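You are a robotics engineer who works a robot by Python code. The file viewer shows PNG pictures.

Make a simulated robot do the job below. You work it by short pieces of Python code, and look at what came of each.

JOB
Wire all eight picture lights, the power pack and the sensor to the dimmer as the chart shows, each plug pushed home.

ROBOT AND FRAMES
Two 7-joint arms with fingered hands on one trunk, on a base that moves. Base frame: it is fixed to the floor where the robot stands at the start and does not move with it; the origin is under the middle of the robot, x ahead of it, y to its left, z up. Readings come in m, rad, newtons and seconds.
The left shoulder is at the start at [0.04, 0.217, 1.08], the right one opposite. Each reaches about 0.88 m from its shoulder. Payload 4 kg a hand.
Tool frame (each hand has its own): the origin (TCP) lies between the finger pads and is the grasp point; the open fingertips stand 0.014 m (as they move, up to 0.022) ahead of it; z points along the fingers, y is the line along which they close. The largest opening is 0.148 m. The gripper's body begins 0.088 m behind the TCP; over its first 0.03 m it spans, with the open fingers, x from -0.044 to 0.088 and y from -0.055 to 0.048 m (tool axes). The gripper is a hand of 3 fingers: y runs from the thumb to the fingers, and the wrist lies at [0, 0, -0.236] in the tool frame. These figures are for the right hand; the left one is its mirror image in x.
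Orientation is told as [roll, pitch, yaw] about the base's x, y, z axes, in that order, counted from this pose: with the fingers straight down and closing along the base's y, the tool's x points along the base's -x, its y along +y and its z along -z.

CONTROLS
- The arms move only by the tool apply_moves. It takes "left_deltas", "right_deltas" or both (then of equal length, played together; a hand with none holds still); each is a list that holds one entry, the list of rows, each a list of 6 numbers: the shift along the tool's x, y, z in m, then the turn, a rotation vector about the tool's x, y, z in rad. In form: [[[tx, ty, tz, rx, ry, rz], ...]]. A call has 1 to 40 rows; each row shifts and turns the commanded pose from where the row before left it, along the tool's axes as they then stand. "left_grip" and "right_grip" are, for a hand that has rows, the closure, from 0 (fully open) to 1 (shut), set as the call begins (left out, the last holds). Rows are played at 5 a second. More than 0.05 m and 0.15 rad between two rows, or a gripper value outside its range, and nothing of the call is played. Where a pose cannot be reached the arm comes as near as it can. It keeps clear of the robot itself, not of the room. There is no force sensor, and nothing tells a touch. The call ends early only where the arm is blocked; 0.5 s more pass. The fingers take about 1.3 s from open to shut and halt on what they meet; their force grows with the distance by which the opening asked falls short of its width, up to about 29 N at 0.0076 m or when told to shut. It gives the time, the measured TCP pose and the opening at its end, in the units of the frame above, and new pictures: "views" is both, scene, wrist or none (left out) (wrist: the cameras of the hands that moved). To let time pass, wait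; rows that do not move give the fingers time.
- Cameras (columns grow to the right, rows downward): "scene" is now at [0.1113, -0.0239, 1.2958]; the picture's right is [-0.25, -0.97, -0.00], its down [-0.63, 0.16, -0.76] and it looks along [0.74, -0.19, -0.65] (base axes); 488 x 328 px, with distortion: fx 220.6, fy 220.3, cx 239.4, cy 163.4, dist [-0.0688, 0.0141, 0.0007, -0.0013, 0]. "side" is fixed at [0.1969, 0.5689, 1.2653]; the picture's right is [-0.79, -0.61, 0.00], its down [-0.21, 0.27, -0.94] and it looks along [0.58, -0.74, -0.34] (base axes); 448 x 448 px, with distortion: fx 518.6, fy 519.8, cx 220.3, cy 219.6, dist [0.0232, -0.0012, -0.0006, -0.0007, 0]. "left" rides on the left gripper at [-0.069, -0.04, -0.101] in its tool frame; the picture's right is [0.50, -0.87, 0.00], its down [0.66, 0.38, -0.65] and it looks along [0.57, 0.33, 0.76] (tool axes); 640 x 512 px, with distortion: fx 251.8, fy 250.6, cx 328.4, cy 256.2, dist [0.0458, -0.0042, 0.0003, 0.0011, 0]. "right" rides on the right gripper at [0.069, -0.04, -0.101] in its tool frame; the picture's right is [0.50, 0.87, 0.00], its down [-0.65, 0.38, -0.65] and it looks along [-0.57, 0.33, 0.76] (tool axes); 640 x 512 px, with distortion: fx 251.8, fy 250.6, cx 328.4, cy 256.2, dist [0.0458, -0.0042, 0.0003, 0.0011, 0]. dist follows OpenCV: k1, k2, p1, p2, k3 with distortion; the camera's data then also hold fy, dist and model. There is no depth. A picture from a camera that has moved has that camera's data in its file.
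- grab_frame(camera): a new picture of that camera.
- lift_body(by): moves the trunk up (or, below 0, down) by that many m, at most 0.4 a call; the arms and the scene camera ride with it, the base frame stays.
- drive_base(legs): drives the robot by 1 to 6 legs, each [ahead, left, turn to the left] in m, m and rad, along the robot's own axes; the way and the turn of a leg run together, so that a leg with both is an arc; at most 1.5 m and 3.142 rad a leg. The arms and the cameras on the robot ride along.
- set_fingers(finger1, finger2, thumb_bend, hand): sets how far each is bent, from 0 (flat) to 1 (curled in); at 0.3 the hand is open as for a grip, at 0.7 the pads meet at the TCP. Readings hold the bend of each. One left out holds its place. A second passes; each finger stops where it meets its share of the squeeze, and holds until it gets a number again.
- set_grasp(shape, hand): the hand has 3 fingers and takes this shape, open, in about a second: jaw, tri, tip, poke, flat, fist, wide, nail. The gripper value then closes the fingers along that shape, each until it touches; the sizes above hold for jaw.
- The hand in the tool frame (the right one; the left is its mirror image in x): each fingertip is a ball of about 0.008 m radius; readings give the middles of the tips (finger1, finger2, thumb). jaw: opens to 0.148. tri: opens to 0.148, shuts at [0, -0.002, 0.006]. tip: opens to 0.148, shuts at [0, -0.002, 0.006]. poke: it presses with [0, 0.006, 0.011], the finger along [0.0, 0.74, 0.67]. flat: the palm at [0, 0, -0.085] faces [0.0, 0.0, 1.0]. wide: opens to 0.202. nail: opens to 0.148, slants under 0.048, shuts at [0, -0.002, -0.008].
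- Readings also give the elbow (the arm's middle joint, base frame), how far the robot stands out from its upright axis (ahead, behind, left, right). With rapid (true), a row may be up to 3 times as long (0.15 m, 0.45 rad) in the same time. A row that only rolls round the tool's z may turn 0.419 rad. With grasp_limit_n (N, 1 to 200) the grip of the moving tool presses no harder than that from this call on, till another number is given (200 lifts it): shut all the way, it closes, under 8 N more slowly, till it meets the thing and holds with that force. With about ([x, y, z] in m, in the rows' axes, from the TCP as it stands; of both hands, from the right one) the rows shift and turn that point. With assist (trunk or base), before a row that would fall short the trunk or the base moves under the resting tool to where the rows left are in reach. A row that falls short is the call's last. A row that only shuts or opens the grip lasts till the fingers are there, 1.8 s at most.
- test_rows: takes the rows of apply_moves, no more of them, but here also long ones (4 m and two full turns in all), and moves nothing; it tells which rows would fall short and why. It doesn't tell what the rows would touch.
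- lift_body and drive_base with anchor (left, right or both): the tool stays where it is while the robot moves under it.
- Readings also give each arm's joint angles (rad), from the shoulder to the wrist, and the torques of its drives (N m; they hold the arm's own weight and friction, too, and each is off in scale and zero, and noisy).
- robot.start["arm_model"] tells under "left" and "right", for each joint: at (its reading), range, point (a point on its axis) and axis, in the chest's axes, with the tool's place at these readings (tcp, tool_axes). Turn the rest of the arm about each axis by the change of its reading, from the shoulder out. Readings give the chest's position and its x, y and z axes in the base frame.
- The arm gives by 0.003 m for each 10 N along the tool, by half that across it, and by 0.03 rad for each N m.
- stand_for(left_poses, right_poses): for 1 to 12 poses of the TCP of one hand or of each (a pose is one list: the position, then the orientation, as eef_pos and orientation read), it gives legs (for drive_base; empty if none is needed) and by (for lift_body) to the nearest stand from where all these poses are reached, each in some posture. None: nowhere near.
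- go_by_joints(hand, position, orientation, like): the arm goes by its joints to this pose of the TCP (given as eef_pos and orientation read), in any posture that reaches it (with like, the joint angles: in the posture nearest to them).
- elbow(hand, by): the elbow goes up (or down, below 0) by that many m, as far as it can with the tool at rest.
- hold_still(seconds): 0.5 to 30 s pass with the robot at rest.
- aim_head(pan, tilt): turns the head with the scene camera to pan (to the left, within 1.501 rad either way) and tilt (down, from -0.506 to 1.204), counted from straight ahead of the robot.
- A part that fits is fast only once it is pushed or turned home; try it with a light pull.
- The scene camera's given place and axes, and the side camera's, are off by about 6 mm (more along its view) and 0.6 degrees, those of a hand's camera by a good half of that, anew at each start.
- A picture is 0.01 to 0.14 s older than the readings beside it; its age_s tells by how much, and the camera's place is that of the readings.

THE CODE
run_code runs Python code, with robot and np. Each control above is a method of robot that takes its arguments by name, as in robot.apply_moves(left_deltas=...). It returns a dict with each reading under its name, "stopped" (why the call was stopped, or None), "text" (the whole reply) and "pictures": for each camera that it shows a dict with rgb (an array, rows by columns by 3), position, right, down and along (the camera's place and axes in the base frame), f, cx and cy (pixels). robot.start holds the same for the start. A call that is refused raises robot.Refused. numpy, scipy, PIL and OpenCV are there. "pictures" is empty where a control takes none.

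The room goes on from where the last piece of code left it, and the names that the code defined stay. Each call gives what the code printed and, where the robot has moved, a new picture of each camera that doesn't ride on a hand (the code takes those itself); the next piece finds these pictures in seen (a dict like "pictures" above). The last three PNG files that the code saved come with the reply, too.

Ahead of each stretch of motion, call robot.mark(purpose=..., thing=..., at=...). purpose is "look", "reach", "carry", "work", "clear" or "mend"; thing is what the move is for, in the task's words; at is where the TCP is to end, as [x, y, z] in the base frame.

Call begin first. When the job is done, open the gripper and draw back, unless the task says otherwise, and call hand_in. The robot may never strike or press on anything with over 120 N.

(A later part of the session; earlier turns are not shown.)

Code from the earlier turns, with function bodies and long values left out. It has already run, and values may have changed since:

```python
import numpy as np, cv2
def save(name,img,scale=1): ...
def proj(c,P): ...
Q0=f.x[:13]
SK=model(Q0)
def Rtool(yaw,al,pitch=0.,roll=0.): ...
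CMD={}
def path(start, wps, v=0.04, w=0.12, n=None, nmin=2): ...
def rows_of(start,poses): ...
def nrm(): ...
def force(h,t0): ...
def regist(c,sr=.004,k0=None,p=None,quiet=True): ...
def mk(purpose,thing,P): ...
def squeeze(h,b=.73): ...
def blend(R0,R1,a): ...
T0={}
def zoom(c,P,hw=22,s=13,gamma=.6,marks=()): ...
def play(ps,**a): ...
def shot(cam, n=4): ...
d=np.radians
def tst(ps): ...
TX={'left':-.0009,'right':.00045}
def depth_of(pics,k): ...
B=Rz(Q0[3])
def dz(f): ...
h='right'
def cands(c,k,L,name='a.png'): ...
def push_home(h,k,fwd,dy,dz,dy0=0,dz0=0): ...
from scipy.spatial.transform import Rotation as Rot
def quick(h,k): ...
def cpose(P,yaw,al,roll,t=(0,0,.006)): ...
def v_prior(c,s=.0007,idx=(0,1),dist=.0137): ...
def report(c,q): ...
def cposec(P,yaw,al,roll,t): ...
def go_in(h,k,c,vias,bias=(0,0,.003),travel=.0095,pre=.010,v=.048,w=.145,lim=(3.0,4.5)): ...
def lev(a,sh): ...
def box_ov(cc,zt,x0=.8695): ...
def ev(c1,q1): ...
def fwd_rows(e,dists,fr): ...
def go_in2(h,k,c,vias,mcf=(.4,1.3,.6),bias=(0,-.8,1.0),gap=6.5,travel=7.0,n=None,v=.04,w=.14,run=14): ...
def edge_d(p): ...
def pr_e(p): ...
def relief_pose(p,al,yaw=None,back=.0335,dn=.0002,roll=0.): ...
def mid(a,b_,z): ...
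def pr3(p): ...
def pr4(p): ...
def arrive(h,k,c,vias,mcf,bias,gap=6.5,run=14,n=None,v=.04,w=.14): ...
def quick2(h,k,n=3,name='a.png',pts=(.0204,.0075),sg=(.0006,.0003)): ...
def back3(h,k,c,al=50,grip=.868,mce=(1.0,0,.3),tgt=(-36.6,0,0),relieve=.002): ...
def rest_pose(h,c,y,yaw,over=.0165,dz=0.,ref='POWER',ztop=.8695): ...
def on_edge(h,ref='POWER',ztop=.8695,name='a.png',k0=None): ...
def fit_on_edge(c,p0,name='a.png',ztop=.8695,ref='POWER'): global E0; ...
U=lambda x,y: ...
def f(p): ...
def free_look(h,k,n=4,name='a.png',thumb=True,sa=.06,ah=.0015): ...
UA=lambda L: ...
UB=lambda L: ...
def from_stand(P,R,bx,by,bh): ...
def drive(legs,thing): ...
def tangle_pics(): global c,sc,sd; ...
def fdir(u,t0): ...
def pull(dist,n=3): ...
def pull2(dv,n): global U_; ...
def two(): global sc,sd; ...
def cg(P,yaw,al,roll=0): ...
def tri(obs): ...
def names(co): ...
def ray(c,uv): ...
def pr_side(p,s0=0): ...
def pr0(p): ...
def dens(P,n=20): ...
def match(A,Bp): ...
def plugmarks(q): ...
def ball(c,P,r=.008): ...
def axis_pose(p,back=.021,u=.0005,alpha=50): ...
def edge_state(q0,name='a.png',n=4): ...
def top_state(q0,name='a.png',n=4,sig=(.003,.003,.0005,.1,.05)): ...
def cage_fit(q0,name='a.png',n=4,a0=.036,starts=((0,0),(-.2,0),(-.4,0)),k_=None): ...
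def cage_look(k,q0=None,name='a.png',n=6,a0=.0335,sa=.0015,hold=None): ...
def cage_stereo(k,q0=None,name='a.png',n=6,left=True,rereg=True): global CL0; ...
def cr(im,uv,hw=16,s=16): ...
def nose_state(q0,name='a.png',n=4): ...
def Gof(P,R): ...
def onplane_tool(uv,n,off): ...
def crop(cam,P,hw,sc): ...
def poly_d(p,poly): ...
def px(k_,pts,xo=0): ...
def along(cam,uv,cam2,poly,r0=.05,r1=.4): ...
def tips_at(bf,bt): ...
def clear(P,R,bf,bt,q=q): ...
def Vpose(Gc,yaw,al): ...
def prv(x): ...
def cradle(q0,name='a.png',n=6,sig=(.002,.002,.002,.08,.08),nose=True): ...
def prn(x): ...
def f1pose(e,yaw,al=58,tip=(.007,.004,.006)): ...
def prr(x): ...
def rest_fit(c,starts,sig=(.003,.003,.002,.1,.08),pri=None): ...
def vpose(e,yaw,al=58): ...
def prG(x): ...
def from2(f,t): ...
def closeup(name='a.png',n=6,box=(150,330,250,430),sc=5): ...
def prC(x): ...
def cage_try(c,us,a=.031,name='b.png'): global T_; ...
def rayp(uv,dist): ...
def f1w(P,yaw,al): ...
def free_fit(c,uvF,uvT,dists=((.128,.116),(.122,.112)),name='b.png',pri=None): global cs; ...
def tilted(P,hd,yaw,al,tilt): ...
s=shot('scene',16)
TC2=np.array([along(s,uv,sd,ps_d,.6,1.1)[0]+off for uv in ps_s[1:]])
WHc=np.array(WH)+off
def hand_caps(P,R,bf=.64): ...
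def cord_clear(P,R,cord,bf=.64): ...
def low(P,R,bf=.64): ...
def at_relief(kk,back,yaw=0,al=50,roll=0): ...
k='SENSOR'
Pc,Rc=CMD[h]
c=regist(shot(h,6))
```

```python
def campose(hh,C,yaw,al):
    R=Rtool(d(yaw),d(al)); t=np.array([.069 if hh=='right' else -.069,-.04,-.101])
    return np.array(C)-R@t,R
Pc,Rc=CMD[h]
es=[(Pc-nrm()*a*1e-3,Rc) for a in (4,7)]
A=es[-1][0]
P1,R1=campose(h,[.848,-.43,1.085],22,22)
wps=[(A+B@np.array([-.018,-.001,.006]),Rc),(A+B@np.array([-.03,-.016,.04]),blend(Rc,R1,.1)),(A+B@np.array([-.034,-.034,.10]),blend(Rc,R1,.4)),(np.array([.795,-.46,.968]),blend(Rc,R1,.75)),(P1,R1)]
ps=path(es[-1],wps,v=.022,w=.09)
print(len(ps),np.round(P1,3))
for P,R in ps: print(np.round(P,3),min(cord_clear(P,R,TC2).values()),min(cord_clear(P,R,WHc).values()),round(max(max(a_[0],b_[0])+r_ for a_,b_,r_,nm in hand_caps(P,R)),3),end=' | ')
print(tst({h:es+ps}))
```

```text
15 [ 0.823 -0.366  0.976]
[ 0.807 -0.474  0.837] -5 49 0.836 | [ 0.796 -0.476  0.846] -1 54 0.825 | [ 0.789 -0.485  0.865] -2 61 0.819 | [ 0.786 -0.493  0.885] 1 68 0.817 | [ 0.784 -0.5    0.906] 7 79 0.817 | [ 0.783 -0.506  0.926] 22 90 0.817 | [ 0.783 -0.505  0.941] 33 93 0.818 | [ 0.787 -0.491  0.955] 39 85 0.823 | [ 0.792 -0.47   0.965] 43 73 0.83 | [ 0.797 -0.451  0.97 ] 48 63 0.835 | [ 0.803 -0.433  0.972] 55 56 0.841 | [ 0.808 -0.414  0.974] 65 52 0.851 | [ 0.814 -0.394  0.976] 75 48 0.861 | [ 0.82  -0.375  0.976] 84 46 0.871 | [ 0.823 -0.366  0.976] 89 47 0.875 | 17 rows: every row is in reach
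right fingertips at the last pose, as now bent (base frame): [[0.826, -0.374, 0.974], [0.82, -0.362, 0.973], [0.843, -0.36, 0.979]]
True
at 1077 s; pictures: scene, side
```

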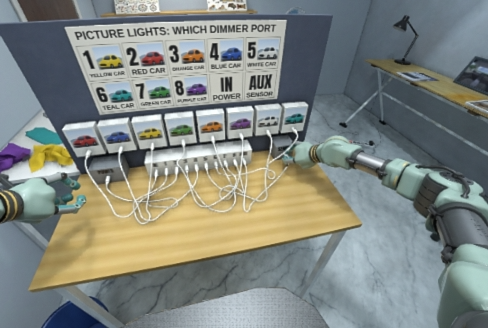

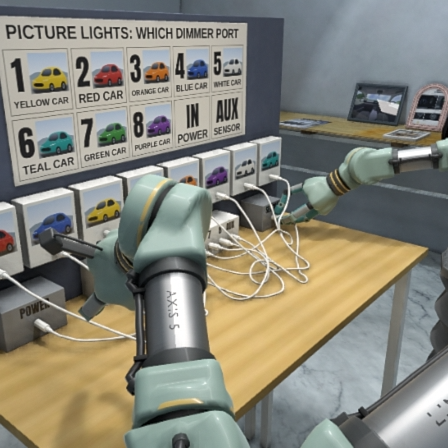

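```python
KS=['red','blue','yellow','green','orange','purple','white','teal','POWER','IN']+['p%d'%i for i in range(1,9)]+['AUX','SENSOR']
def view_eval(hh,C,yaw,al,keys):
    P,R=campose(hh,C,yaw,al); m=1 if hh=='right' else -1
    Rc_=np.array([[.5,m*.87,0],[-.65*m,.38,-.65],[-.57*m,.33,.76]]); Rc_[0]=[.5,m*.87,0]
    caps=[cp for cp in hand_caps(P,R) if cp[3]!='cam']; out=[]
    for kk in keys:
        v=SK[kk]-np.array(C); w=Rc_@(R.T@v); u=328+252*w[0]/w[2]; vv=256+251*w[1]/w[2]
        pts=np.array(C)+np.linspace(.02,1,60)[:,None]*v; cl=9
        for a_,b_,r_,nm in caps:
            t=np.clip((pts-a_)@(b_-a_)/((b_-a_)@(b_-a_)),0,1); cl=min(cl,np.linalg.norm(pts-a_-t[:,None]*(b_-a_),axis=1).min()-r_)
        ok=15<u<625 and 15<vv<497 and w[2]>0 and cl>.003
        if ok: out.append('%s %d/%d°'%(kk,round(np.linalg.norm(v)*100),round(np.degrees(np.arcsin(v@nrm()/np.linalg.norm(v))))))
    mx=max(max(a_[0],b_[0])+r_ for a_,b_,r_,nm in hand_caps(P,R) if nm!='cam' and min(a_[2],b_[2])<1.04)
    print(hh,C,yaw,al,'TCP',np.round(P,3),'xmax',round(mx,3),out)
    return P,R
for C,yaw,al in [([.85,-.40,1.065],22,22),([.85,-.38,1.07],45,22),([.852,-.33,1.07],55,22),([.855,-.25,1.07],45,22),([.856,-.18,1.07],55,22),([.855,-.2,1.06],30,15)]:
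    P,R=view_eval(h,C,yaw,al,KS)
    r=robot.test_rows(right_deltas=[rows_of(CMD[h],path(CMD[h],[(np.array([.785,-.5,.94]),blend(Rc,R,.3)),(P,R)],v=.045,w=.13))]); print('   ',r['text'].split('\n')[0][:150])
```

```text
right [0.85, -0.4, 1.065] 22 22 TCP [ 0.825 -0.336  0.956] xmax 0.866 ['red 64/4°', 'blue 54/4°', 'yellow 44/5°', 'green 34/7°', 'purple 18/13°', 'p8 27/1°', 'AUX 25/1°', 'SENSOR 25/1°']
    every row is in reach
right [0.85, -0.38, 1.07] 45 22 TCP [ 0.802 -0.331  0.961] xmax 0.836 ['green 33/7°', 'orange 24/10°', 'purple 17/14°', 'POWER 61/0°', 'IN 46/1°', 'p1 43/1°', 'p2 41/1°', 'p3 38/1°', 'p4 35/1°', 'p5 32/1°', 'p6 30/1°', 'p7 28/1°', 'p8 26/1°', 'AUX 25/1°', 'SENSOR 26/1°']
    every row is in reach
right [0.852, -0.33, 1.07] 55 22 TCP [ 0.796 -0.29   0.961] xmax 0.826 ['green 28/8°', 'orange 20/11°', 'POWER 57/0°', 'IN 42/1°', 'p1 39/1°', 'p2 37/1°', 'p3 34/1°', 'p4 32/1°', 'p5 29/1°', 'p6 27/1°', 'p7 26/1°', 'p8 25/1°', 'AUX 24/1°']
    every row is in reach
right [0.855, -0.25, 1.07] 45 22 TCP [ 0.807 -0.201  0.961] xmax 0.841 ['blue 40/6°', 'yellow 30/7°', 'green 22/10°', 'orange 16/14°', 'POWER 50/0°', 'IN 36/1°', 'p1 33/1°', 'p2 31/1°', 'p3 29/1°', 'p4 27/1°', 'p5 26/1°', 'p6 25/1°', 'p7 24/1°', 'p8 24/1°', 'AUX 25/1°']
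    every row is in reach
right [0.856, -0.18, 1.07] 55 22 TCP [ 0.8   -0.14   0.961] xmax 0.83 ['blue 34/7°', 'yellow 25/9°', 'green 18/13°', 'POWER 44/1°', 'IN 31/1°', 'p1 29/1°', 'p2 27/1°', 'p3 26/1°', 'p4 25/1°', 'p5 24/1°', 'p6 24/1°', 'p7 25/1°', 'p8 26/1°']
    every row is in reach
right [0.855, -0.2, 1.06] 30 15 TCP [ 0.81  -0.146  0.952] xmax 0.854 ['blue 35/7°', 'yellow 26/9°', 'green 18/13°', 'POWER 45/1°', 'IN 32/1°', 'p1 29/1°', 'p2 27/1°', 'p3 26/1°', 'p4 24/1°', 'p5 23/1°', 'p6 23/1°', 'p7 23/1°', 'p8 24/1°']
    every row is in reach
at 1077 s; pictures: scene, side
```

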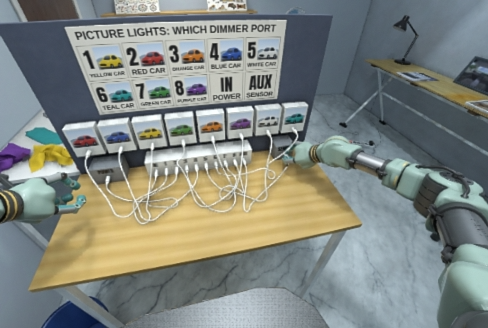

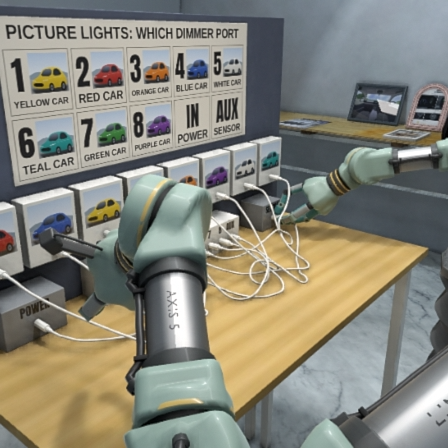

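```python
P1,R1=view_eval(h,[.845,-.41,1.068],42,32,KS)
wps=[(A+B@np.array([-.018,-.001,.006]),Rc),(A+B@np.array([-.03,-.016,.04]),blend(Rc,R1,.08)),(A+B@np.array([-.034,-.034,.10]),blend(Rc,R1,.35)),(np.array([.795,-.45,.968]),blend(Rc,R1,.72)),(P1,R1)]
ps=path(es[-1],wps,v=.024,w=.1)
print(len(ps),[min(cord_clear(P,R,TC2).values()) for P,R in ps],[round(max(max(a_[0],b_[0])+r_ for a_,b_,r_,nm in hand_caps(P,R)),3) for P,R in ps[-3:]])
assert tst({h:es+ps})
mk('clear','sensor plug',P1)
play({h:es})
play({h:[es[-1]]+ps},right_grip=.86)
c=regist(shot(h,24))
save('b.png',c['rgb'],1.5)
def gaps(c,keys,name='a.png',hw=20):
    ims=[]
    for kk in keys:
        dist=np.linalg.norm(SK[kk]-c['position'])
        hw_=int(round(.028/dist*252))
        z=zoom(c,SK[kk]-.014*nrm(),hw=hw_,s=max(2,int(round(160/hw_))),gamma=.9)
        z=cv2.resize(z,(320,320)).copy(); cv2.putText(z,kk,(4,18),0,.6,(255,0,0),2); ims.append(z)
    while len(ims)%4: ims.append(np.zeros_like(ims[0]))
    save(name,np.vstack([np.hstack(ims[i:i+4]) for i in range(0,len(ims),4)]))
gaps(c,['SENSOR','AUX','p8','p7','p6','p5','white','purple'])
```

```text
right [0.845, -0.41, 1.068] 42 32 TCP [ 0.813 -0.346  0.961] xmax 0.844 ['red 65/4°', 'blue 55/5°', 'yellow 45/6°', 'green 35/7°', 'orange 26/10°', 'purple 19/14°', 'white 15/17°', 'POWER 64/1°', 'IN 49/1°', 'p1 46/1°', 'p2 43/1°', 'p3 40/1°', 'p4 37/1°', 'p5 34/2°', 'p6 32/2°', 'p7 30/2°', 'p8 28/2°', 'AUX 26/2°', 'SENSOR 25/2°']
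15 [-5, -1, -2, 2, 14, 30, 36, 37, 42, 48, 52, 60, 70, 75, 79] [np.float64(0.862), np.float64(0.87), np.float64(0.874)]
17 rows: every row is in reach
right fingertips at the last pose, as now bent (base frame): [[0.819, -0.353, 0.958], [0.809, -0.343, 0.957], [0.829, -0.334, 0.968]]
  right t=1077.5 m-c [ 1.5 -3.1 -0.2] q [ 1.15  0.94 -1.4   1.3   1.38 -0.53 -2.44]
  right t=1081.2 m-c [ 1.7 -2.7 -0.4] q [ 1.38  0.67 -1.12  1.18  1.9  -1.51 -3.  ]
   right  dropped [] e [0. 0. 0. 0. 0. 0.]
at 1081 s; pictures: scene, side, b.png, a.png
```

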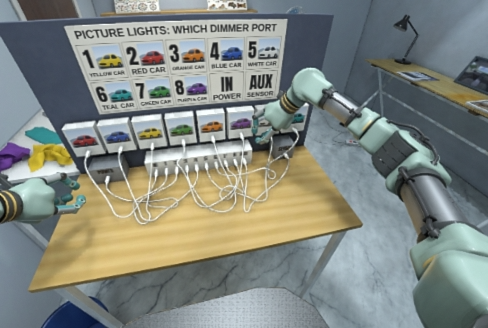

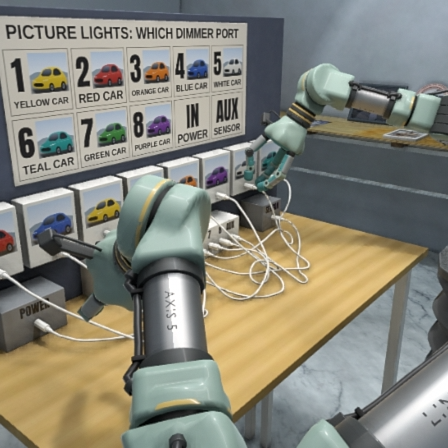

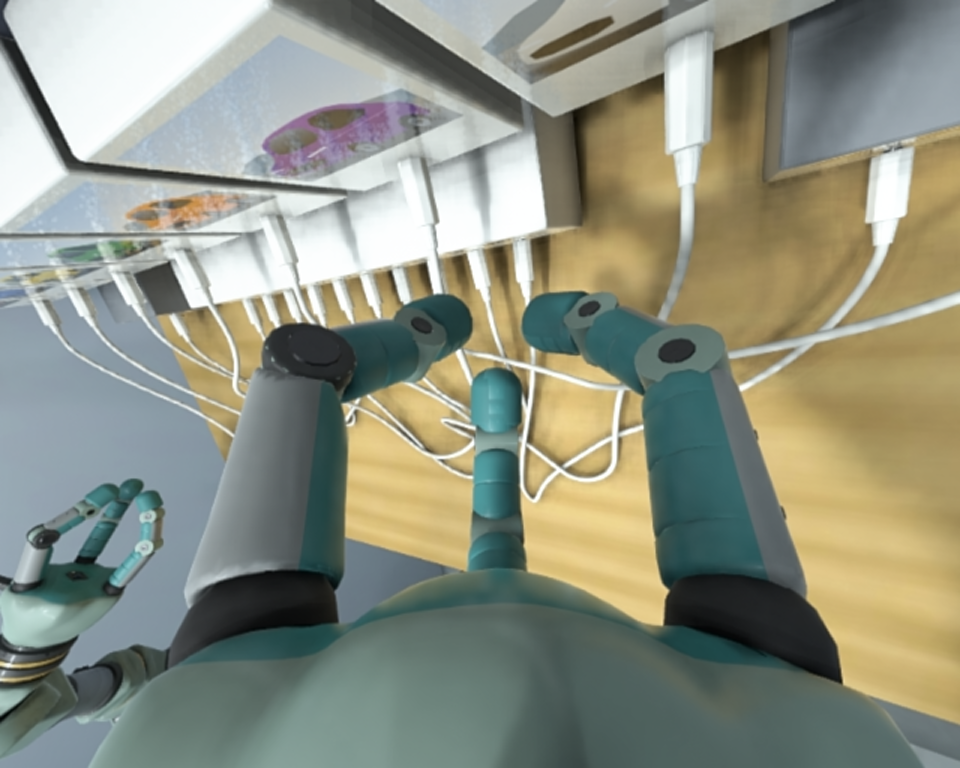

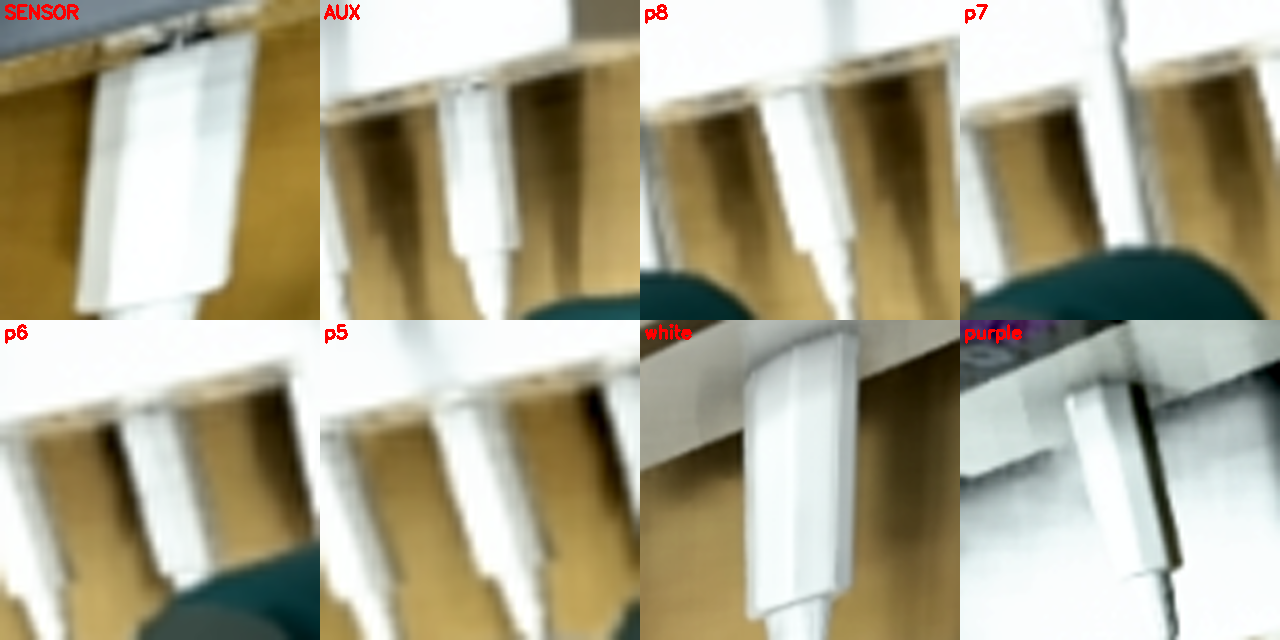

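```python
c=regist(shot(h,48))
ims=[cv2.resize(depth_of([c],kk),(320,320)) for kk in ['SENSOR','AUX','p8','p6','p5','white','purple','orange']]
save('b.png',np.vstack([np.hstack(ims[:4]),np.hstack(ims[4:])]))
def rect(c,kk,x0=-.04,x1=.008,hy=.02,res=.0001,z=0):
    xs=np.arange(x1,x0,-res); ys=np.arange(hy,-hy,-res)
    Pw=SK[kk]+(xs[:,None,None]*B[:,0]+ys[None,:,None]*B[:,1])+np.array([0,0,z])
    uv=np.array(proj(c,Pw.reshape(-1,3))).reshape(len(xs),len(ys),2).astype(np.float32)
    im=cv2.remap(c['rgb'],uv[...,0],uv[...,1],cv2.INTER_CUBIC).copy()
    for xm in (0,-.0251,-.036):
        r_=int(round((x1-xm)/res)); cv2.line(im,(0,r_),(25,r_),(255,0,0),1); cv2.line(im,(im.shape[1]-25,r_),(im.shape[1],r_),(255,0,0),1)
    cv2.putText(im,kk,(4,im.shape[0]-8),0,.6,(255,0,0),2); return im
save('a.png',np.hstack([rect(c,kk,hy=.017) for kk in ['SENSOR','AUX','p8','p6']]))
```

```text
right  dropped [] e [0. 0. 0. 0. 0. 0.]
   front vs SENSOR: depth -2.6 side 0.3 up -0.2 | tip side 0.6 up -0.2 | yaw 1.3 pitch -0.1
   front vs AUX: depth -2.4 side 0.3 up 0.1 | tip side -0.0 up -0.0 | yaw -1.7 pitch -0.7
   front vs p8: depth -1.8 side -0.1 up -0.1 | tip side 0.0 up 0.0 | yaw 0.8 pitch 0.5
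   front vs p6: depth -2.4 side -0.0 up -0.1 | tip side -0.0 up -0.0 | yaw 0.1 pitch 0.2
   front vs p5: depth -1.6 side -0.1 up -0.1 | tip side 0.0 up 0.0 | yaw 0.3 pitch 0.4
   front vs white: depth -1.9 side 0.3 up -0.0 | tip side 0.2 up 0.0 | yaw -0.5 pitch 0.1
   front vs purple: depth -1.8 side -0.3 up -0.2 | tip side -0.3 up -0.2 | yaw 0.3 pitch 0.3
   front vs orange: depth -0.1 side -0.3 up -0.5 | tip side -0.2 up -0.3 | yaw 0.8 pitch 1.1
at 1081 s; pictures: b.png, a.png
```

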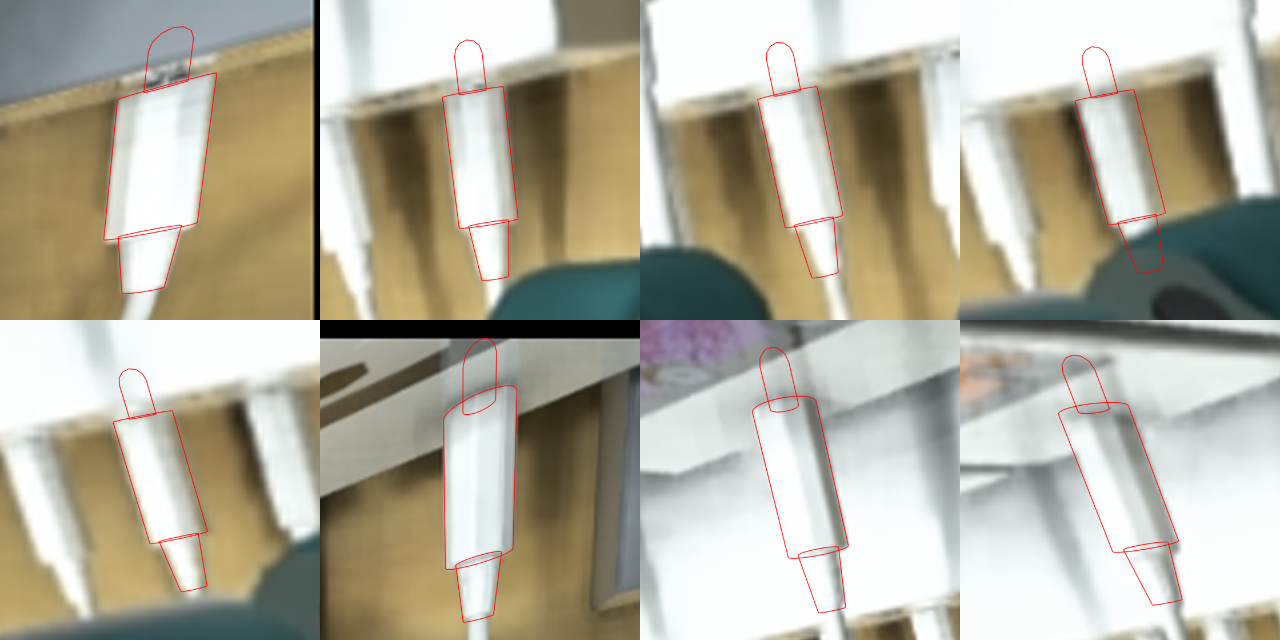

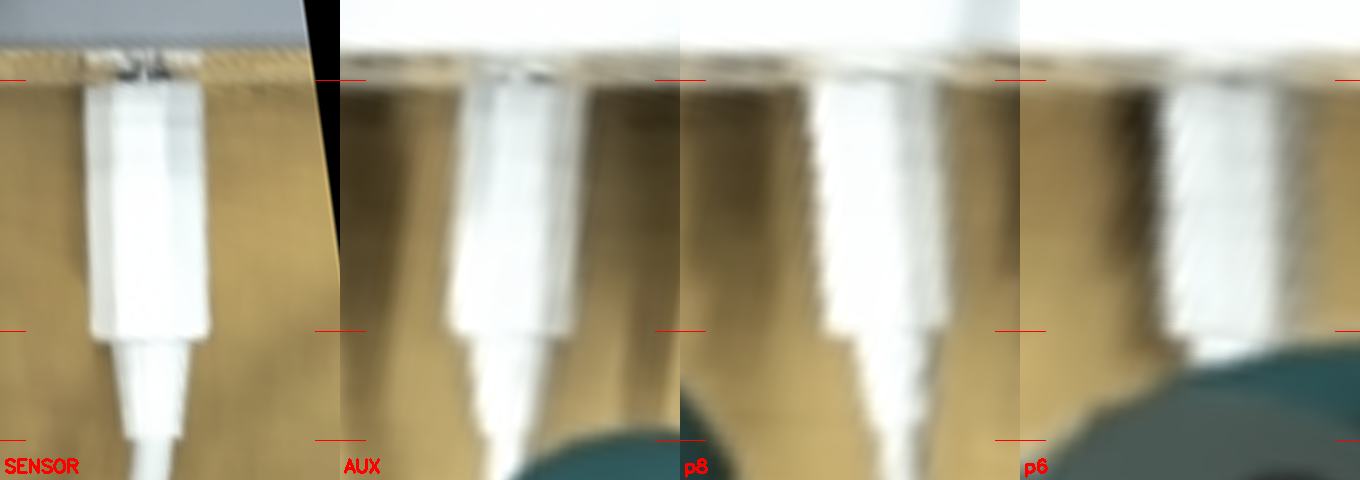

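```python
def hand_caps_h(hh,P,R,bf=.64):
    if hh=='right': return hand_caps(P,R,bf)
    return hand_caps(P,R@np.diag([-1,1,1]),bf)
def surf(p):
    x=p[0]-.0253*(p[1]+.41)
    return np.interp(x,[.70,.76,.78,.80,.82,.85,.89],[.85,.875,.888,.90,.912,.925,.93])
def room(hh,P,R):
    caps=hand_caps_h(hh,P,R)
    zc=min(min(p[2]-r_-surf(p) for p in (a_,b_)) for a_,b_,r_,nm in caps)
    xc=min(min(((SK['white']-p)@nrm())-r_ for p in (a_,b_)) for a_,b_,r_,nm in caps)
    return round(zc,3),round(xc,3)
for C,yaw,al in [([.851,-.255,1.03],35,12),([.851,-.255,1.03],45,12),([.854,-.125,1.03],45,12)]:
    P,R=view_eval(h,C,yaw,al,KS[8:]); print('   room',room(h,P,R),end=' '); tst({h:path(CMD[h],[(P,R)],v=.025,w=.1)})
print(CMD['left'][0], np.round(CMD['left'][1],2))
def view_left(C,yaw,al):
    P,R=campose('left',C,yaw,al); print('left',C,np.round(P,3),'room',room('left',P,R),end=' '); ps=path(CMD['left'],[(P,R)],v=.025,w=.1); print(len(ps),end=' '); tst({'left':ps}); return P,R
for C,yaw,al in [([.861,.12,1.04],-40,15),([.860,.11,1.07],-40,32)]: view_left(C,yaw,al)
```

```text
right [0.851, -0.255, 1.03] 35 12 TCP [ 0.797 -0.209  0.923] xmax 0.842 ['POWER 48/1°', 'IN 34/1°', 'p1 31/1°', 'p2 28/2°', 'p3 26/2°', 'p4 24/2°', 'p5 22/2°', 'p6 21/2°', 'p7 20/2°', 'p8 20/2°', 'AUX 21/2°']
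   room (np.float64(0.007), np.float64(0.012)) 8 rows: every row is in reach
right fingertips at the last pose, as now bent (base frame): [[0.8, -0.228, 0.917], [0.782, -0.202, 0.917], [0.814, -0.199, 0.923]]
right [0.851, -0.255, 1.03] 45 12 TCP [ 0.789 -0.219  0.923] xmax 0.83 ['IN 34/1°', 'p1 31/1°', 'p2 28/2°', 'p3 26/2°', 'p4 24/2°', 'p5 22/2°', 'p6 21/2°', 'p7 20/2°', 'p8 20/2°', 'AUX 21/2°']
   room (np.float64(0.011), np.float64(0.011)) 7 rows: every row is in reach
right fingertips at the last pose, as now bent (base frame): [[0.796, -0.237, 0.916], [0.773, -0.215, 0.917], [0.804, -0.207, 0.922]]
right [0.854, -0.125, 1.03] 45 12 TCP [ 0.792 -0.089  0.923] xmax 0.833 ['POWER 37/1°', 'IN 25/2°', 'p1 23/2°', 'p2 21/2°', 'p3 20/2°', 'p4 20/2°', 'p5 20/2°', 'p6 21/2°']
   room (np.float64(0.011), np.float64(0.011)) 12 rows: every row is in reach
right fingertips at the last pose, as now bent (base frame): [[0.799, -0.107, 0.917], [0.776, -0.085, 0.917], [0.807, -0.077, 0.923]]
[0.6759 0.1929 0.9497] [[-0.34 -0.6   0.72]
 [-0.94  0.22 -0.27]
 [ 0.   -0.77 -0.64]]
left [0.861, 0.12, 1.04] [0.807 0.075 0.932] room (np.float64(0.015), np.float64(0.012)) 9 9 rows: every row is in reach
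left fingertips at the last pose, as now bent (base frame): [[0.812, 0.09, 0.923], [0.793, 0.067, 0.923], [0.823, 0.061, 0.93]]
left [0.86, 0.11, 1.07] [0.831 0.045 0.963] room (np.float64(0.029), np.float64(0.015)) 11 11 rows: every row is in reach
left fingertips at the last pose, as now bent (base frame): [[0.838, 0.057, 0.953], [0.819, 0.034, 0.952], [0.846, 0.031, 0.967]]
at 1081 s; pictures: scene, side
```

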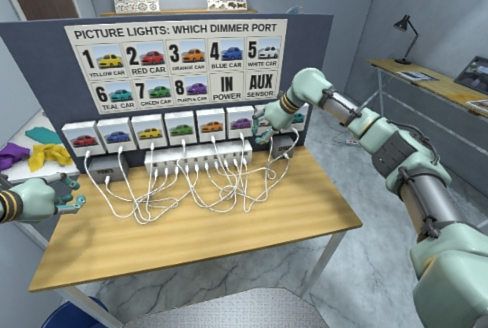

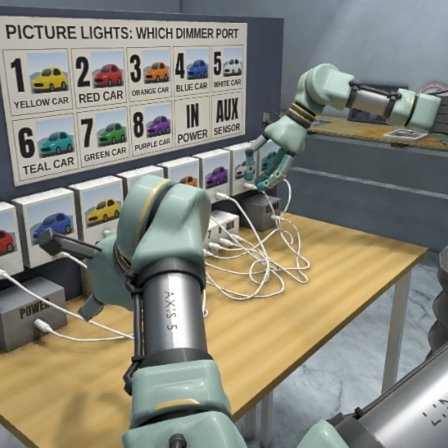

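```python
PR,RR=campose('right',[.851,-.245,1.03],45,12); PL,RL=campose('left',[.860,.115,1.06],-40,28)
print(room('left',PL,RL))
pr_=path(CMD['right'],[((CMD['right'][0]+PR)/2+[-.004,0,.006],blend(CMD['right'][1],RR,.5)),(PR,RR)],n=10)
pl_=path(CMD['left'],[((CMD['left'][0]+PL)/2+[0,0,.008],blend(CMD['left'][1],RL,.5)),(PL,RL)],n=10)
assert tst({'right':pr_,'left':pl_})
mk('look','plugs: gap check',PR)
play({'right':pr_,'left':pl_})
cR=shot('right',48); cL=shot('left',48)
save('b.png',np.hstack([cL['rgb'],cR['rgb']]))
row1=np.hstack([rect(cR,kk,x0=-.03,hy=.011) for kk in ['p3','p4','p5','p6','p7','p8','AUX']])
row2=np.hstack([rect(cL,kk,x0=-.03,hy=.011) for kk in ['POWER','IN','p1','p2','red','blue','yellow']])
save('a.png',np.vstack([row1,row2]))
```

```text
(np.float64(0.021), np.float64(0.015))
10 rows: every row is in reach
left fingertips at the last pose, as now bent (base frame): [[0.832, 0.068, 0.942], [0.812, 0.045, 0.942], [0.84, 0.041, 0.954]]
right fingertips at the last pose, as now bent (base frame): [[0.796, -0.227, 0.916], [0.774, -0.205, 0.917], [0.804, -0.197, 0.922]]
  right t=1084.5 m-c [ 2.  -0.8  1.1] q [ 1.48  0.29 -1.32  0.98  1.96 -1.8  -2.7 ]
  left t=1084.5 m-c [ 1.  -0.4  0.3] q [ 1.24  0.36 -0.74  1.13  1.62 -1.87 -2.74]
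at 1084 s; pictures: scene, side, b.png, a.png
```

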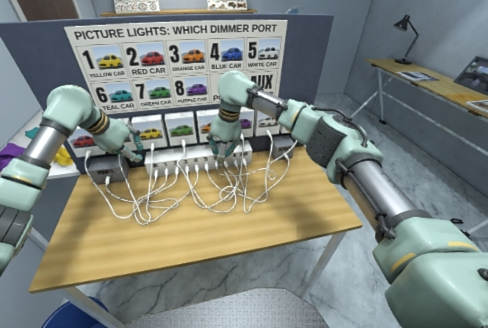

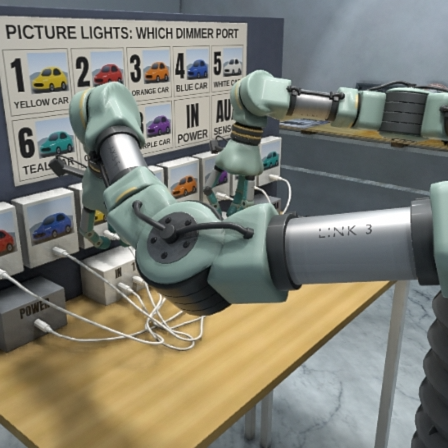

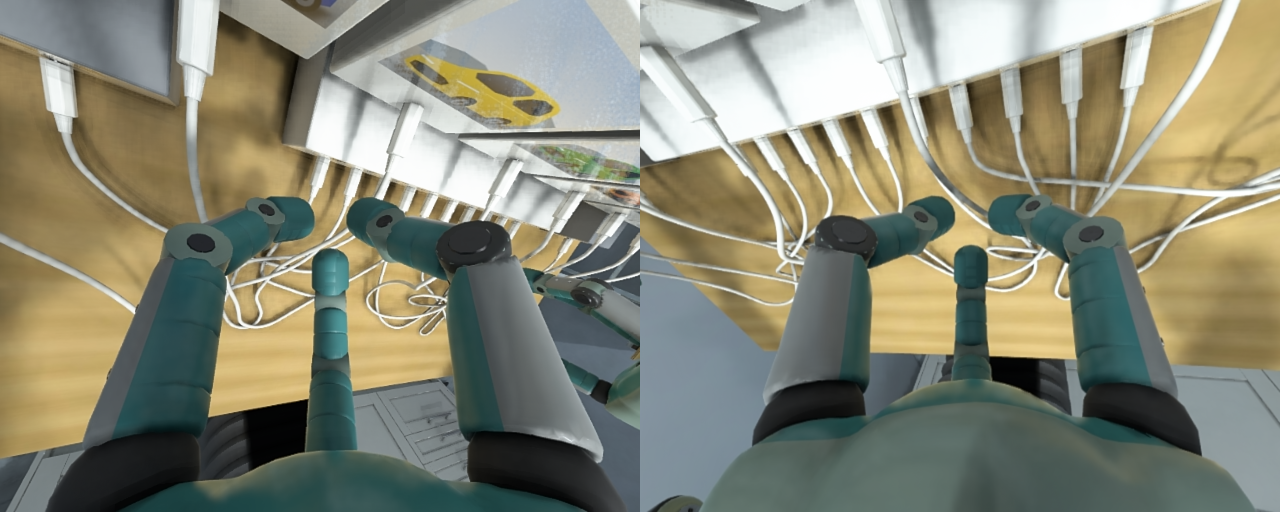

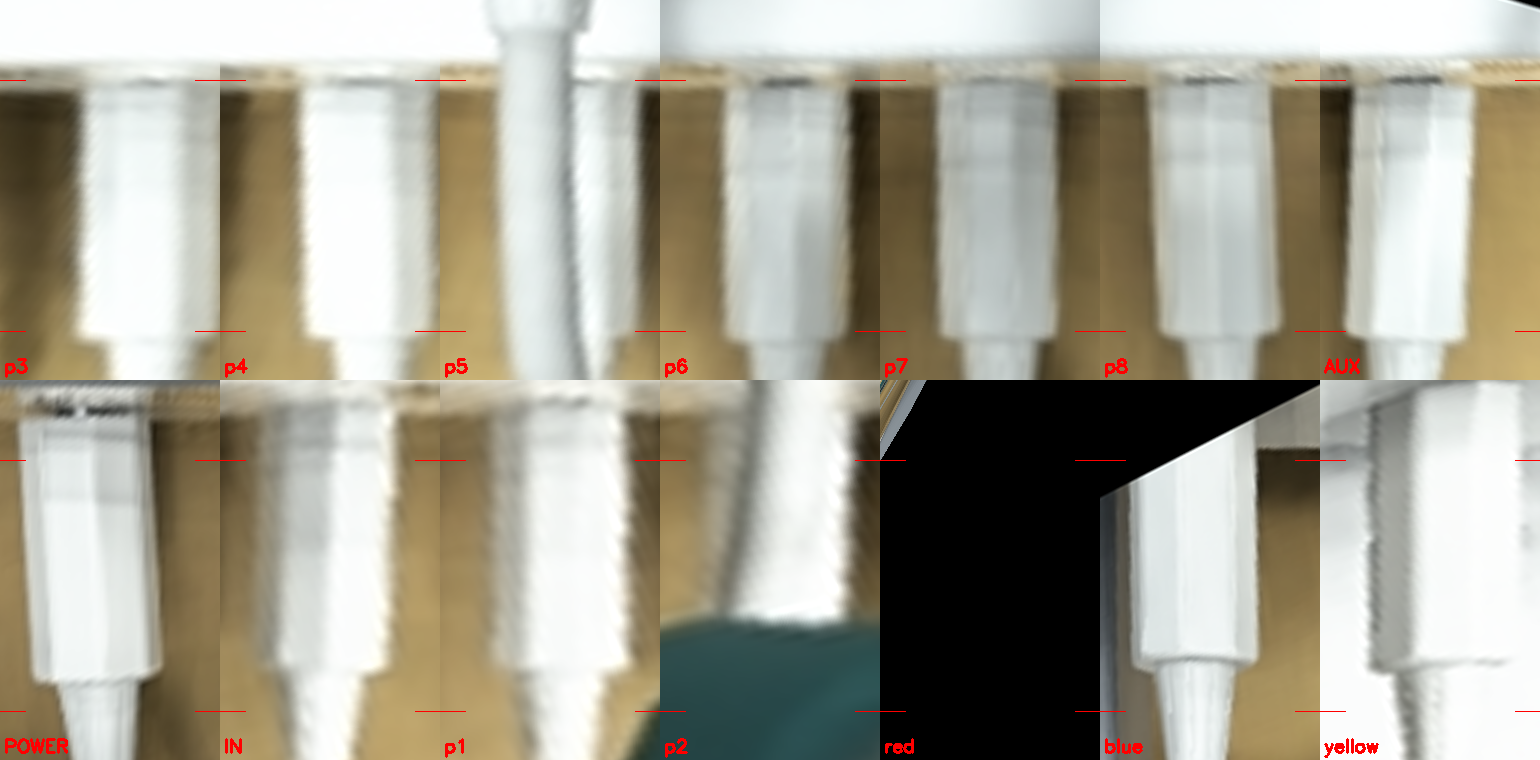

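```python
def rect2(c_,kk,**kw):
    im=rect(c_,kk,x0=-.031,x1=.012,hy=.014,**kw); return (255*(im/255.)**1.3).astype(np.uint8)
row1=np.hstack([rect2(c,kk) for kk in ['white','purple','orange','green','SENSOR']])
row2=np.hstack([rect2(cL,kk) for kk in ['yellow','green','POWER','IN','p1']])
row3=np.hstack([rect2(cR,kk) for kk in ['IN','p1','p2','p6','AUX']])
save('a.png',np.vstack([row1,row2]))
save('b.png',row3)
```

```text
at 1084 s; pictures: a.png, b.png
```

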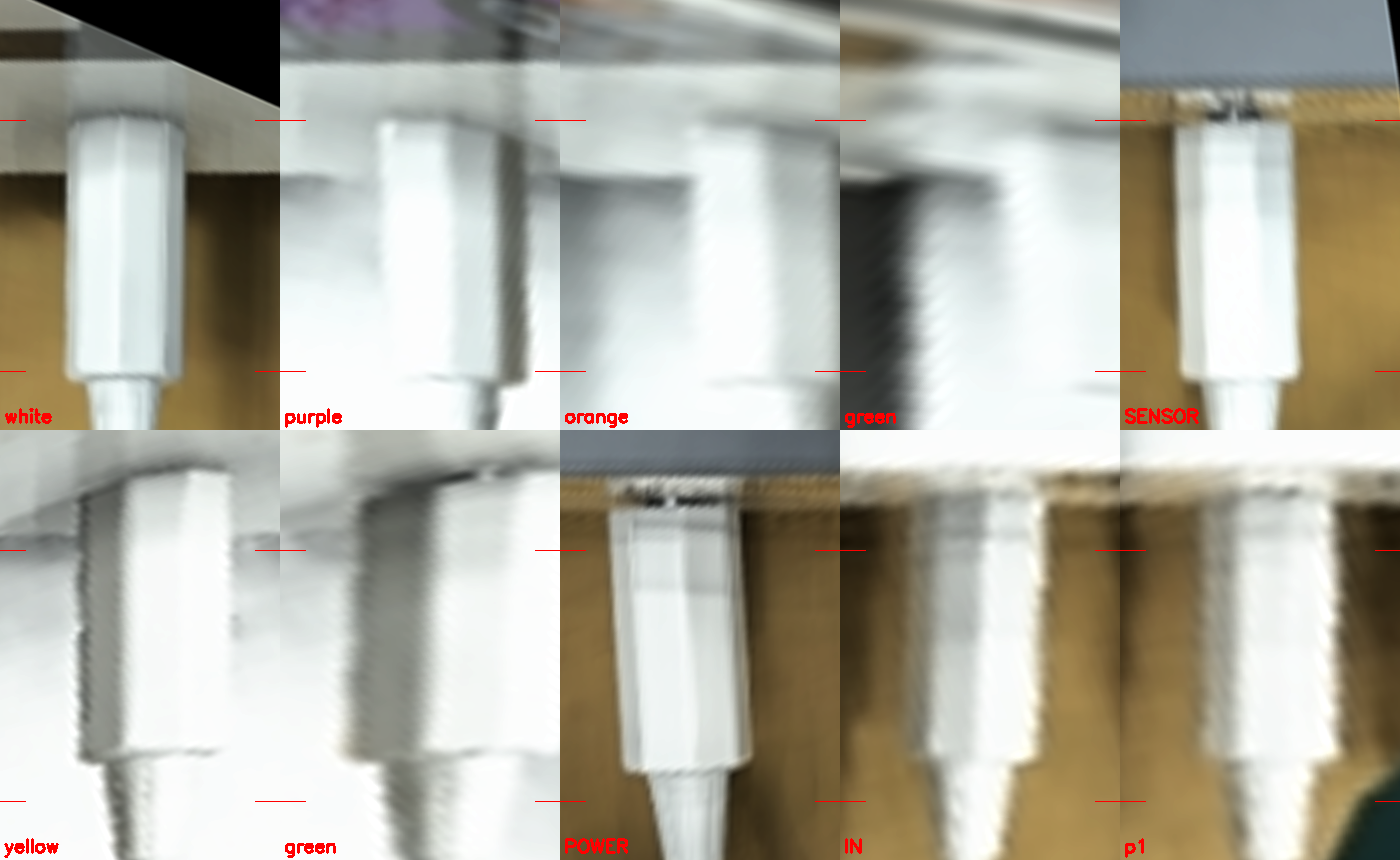

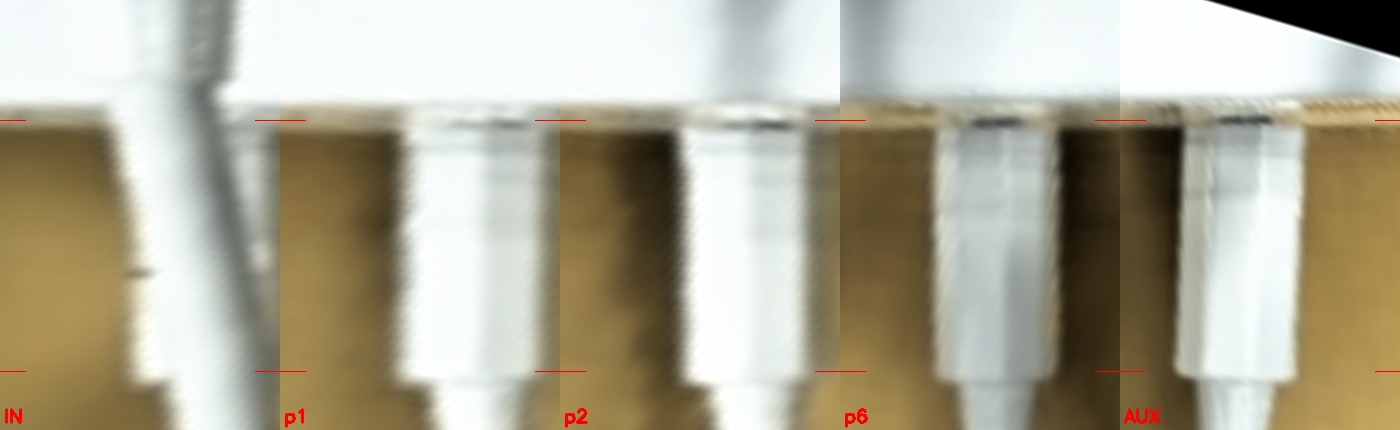

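```python
sd2=shot('side',12)
a,ka=crop(s,[.79,.15,.86],45,8); b,kb=crop(sd2,[.76,.10,.86],100,3.6)
save('b.png',np.hstack([a,cv2.resize(b,(720,720))]))
save('a.png',cL['rgb'],1.5)
```

```text
66 142 8
19 209 3.6
at 1084 s; pictures: b.png, a.png
```

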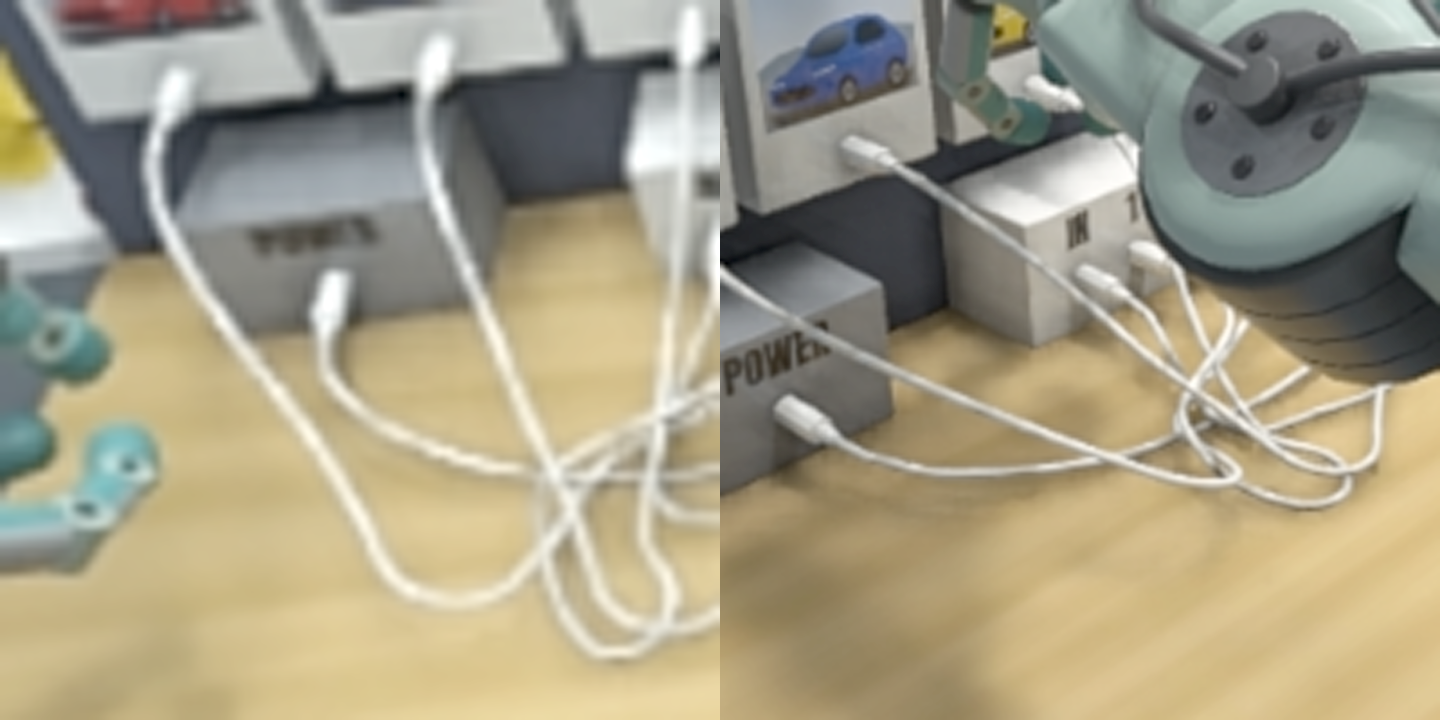

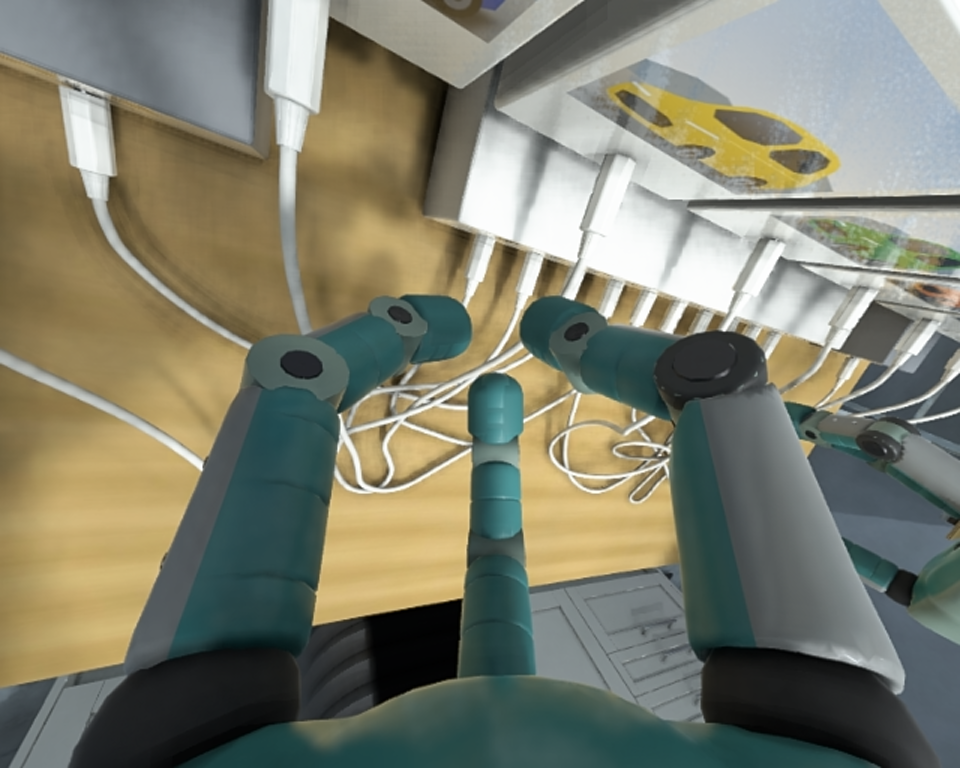

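```python
r_s=px(ka,[(175,80),(155,150),(160,215),(200,300),(270,390),(330,475),(380,560),(420,598),(470,603)])
r_d=px(kb,[(560,150),(720,270),(800,330),(900,378),(1000,415),(1100,457),(1180,480),(1230,482)],720)
b_s=px(ka,[(440,45),(425,110),(430,180),(465,270),(510,380),(555,475),(590,570),(640,628)])
b_d=px(kb,[(850,150),(900,168),(960,208),(1040,262),(1120,335),(1200,400),(1290,460),(1350,470)],720)
p_s=px(ka,[(338,280),(322,330),(335,390),(390,435),(460,462),(540,475)])
p_d=px(kb,[(785,405),(835,440),(900,465),(980,472),(1060,467),(1140,450),(1200,425)],720)
def tri_line(a_,b_): 
    o=[along(s,uv,sd2,b_,.6,1.1) for uv in a_]; return np.array([x[0] for x in o]),np.round([x[1] for x in o],1)
RD,e1=tri_line(r_s,r_d); BL,e2=tri_line(b_s,b_d); PW,e3=tri_line(p_s,p_d)
print(np.round(RD,3),e1); print(np.round(BL,3),e2); print(np.round(PW,3),e3); print(SK['blue'],SK['POWER'],SK['red'])
```

```text
[[0.894 0.217 0.939]
 [0.855 0.217 0.933]
 [0.827 0.213 0.922]
 [0.796 0.199 0.902]
 [0.763 0.174 0.88 ]
 [0.729 0.152 0.864]
 [0.694 0.134 0.851]
 [0.679 0.12  0.844]
 [0.679 0.105 0.836]] [0.1 0.1 0.1 0.  0.  0.1 0.1 0.  0. ]
[[0.898 0.114 0.934]
 [0.857 0.115 0.931]
 [0.823 0.111 0.921]
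 [0.788 0.099 0.902]
 [0.753 0.087 0.873]
 [0.723 0.075 0.849]
 [0.689 0.065 0.831]
 [0.667 0.048 0.82 ]] [3.2 0.  0.1 0.  0.1 0.  0.  0. ]
[[0.865 0.182 0.844]
 [0.837 0.184 0.842]
 [0.806 0.176 0.834]
 [0.784 0.154 0.825]
 [0.77  0.127 0.817]
 [0.762 0.096 0.81 ]] [2.6 0.1 0.  0.1 0.1 0. ]
[0.9038 0.1169 0.9213] [0.8695 0.1852 0.8292] [0.9065 0.2219 0.9213]
at 1084 s; pictures: none, as the robot has not moved
```

```python
o_=np.array([.004,.003,-.014]); RDc=RD+o_; BLc=BL+o_
M=np.diag([-1.,1,1])
def at_relief_L(kk,back,yaw=0,al=50,roll=0):
    R=Rot.from_rotvec(d(roll)*nrm()).as_matrix()@Rtool(Q0[3]+d(yaw),d(al))
    return SK[kk]-back*nrm()-R@np.array([TX['left'],.0022,.005]),R
for yaw,al,roll in [(0,50,0),(-10,50,-20),(-18,50,-20),(-25,48,-22),(-18,42,-25),(-18,58,-15),(0,38,25),(10,38,25),(-30,50,-20)]:
    P,R=at_relief_L('POWER',.033,yaw,al,roll); print(yaw,al,roll,cord_clear(P,R@M,RDc),min(cord_clear(P,R@M,BLc).values()),low(P,R@M))
```

```text
0 50 0 {30: 26, 150: 7, 270: 11, 'palm': 6, 'cam': 46} 40 0.014
-10 50 -20 {30: 49, 150: -11, 270: -11, 'palm': 16, 'cam': 57} 52 0.004
-18 50 -20 {30: 56, 150: -7, 270: -9, 'palm': 21, 'cam': 61} 60 0.003
-25 48 -22 {30: 61, 150: -1, 270: -6, 'palm': 25, 'cam': 64} 68 0.003
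-18 42 -25 {30: 55, 150: -11, 270: -5, 'palm': 20, 'cam': 60} 61 0.003
-18 58 -15 {30: 57, 150: -3, 270: -12, 'palm': 21, 'cam': 62} 61 0.004
0 38 25 {30: 1, 150: 26, 270: 46, 'palm': 17, 'cam': 48} 14 0.006
10 38 25 {30: -3, 150: 38, 270: 46, 'palm': 18, 'cam': 52} 3 0.005
-30 50 -20 {30: 63, 150: 5, 270: -6, 'palm': 27, 'cam': 66} 73 0.003
at 1084 s; pictures: none, as the robot has not moved
```

```python
PR,RR=view_eval(h,[.866,-.135,1.055],35,40,KS[:8]); PL,RL=campose('left',[.874,.20,1.055],-35,40)
print(room('right',PR,RR),room('left',PL,RL),np.round(PL,3))
pr_=path(CMD['right'],[((CMD['right'][0]+PR)/2+[-.006,0,.01],blend(CMD['right'][1],RR,.5)),(PR,RR)],n=7)
pl_=path(CMD['left'],[(PL,RL)],n=7)
print([room('right',*p_) for p_ in pr_],[room('left',*p_) for p_ in pl_])
print(tst({'right':pr_,'left':pl_}))
```

```text
right [0.866, -0.135, 1.055] 35 40 TCP [ 0.855 -0.059  0.952] xmax 0.884 ['yellow 20/9°', 'green 14/13°']
(np.float64(0.006), np.float64(0.005)) (np.float64(0.006), np.float64(0.006)) [0.863 0.124 0.952]
[(np.float64(0.014), np.float64(0.012)), (np.float64(0.019), np.float64(0.013)), (np.float64(0.02), np.float64(0.013)), (np.float64(0.017), np.float64(0.013)), (np.float64(0.013), np.float64(0.01)), (np.float64(0.008), np.float64(0.007)), (np.float64(0.006), np.float64(0.005))] [(np.float64(0.02), np.float64(0.014)), (np.float64(0.017), np.float64(0.013)), (np.float64(0.014), np.float64(0.011)), (np.float64(0.011), np.float64(0.01)), (np.float64(0.008), np.float64(0.008)), (np.float64(0.006), np.float64(0.007)), (np.float64(0.006), np.float64(0.006))]
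7 rows: every row is in reach
left fingertips at the last pose, as now bent (base frame): [[0.87, 0.136, 0.941], [0.852, 0.112, 0.941], [0.878, 0.112, 0.958]]
right fingertips at the last pose, as now bent (base frame): [[0.861, -0.075, 0.944], [0.843, -0.049, 0.944], [0.87, -0.05, 0.962]]
True
at 1084 s; pictures: scene, side
```

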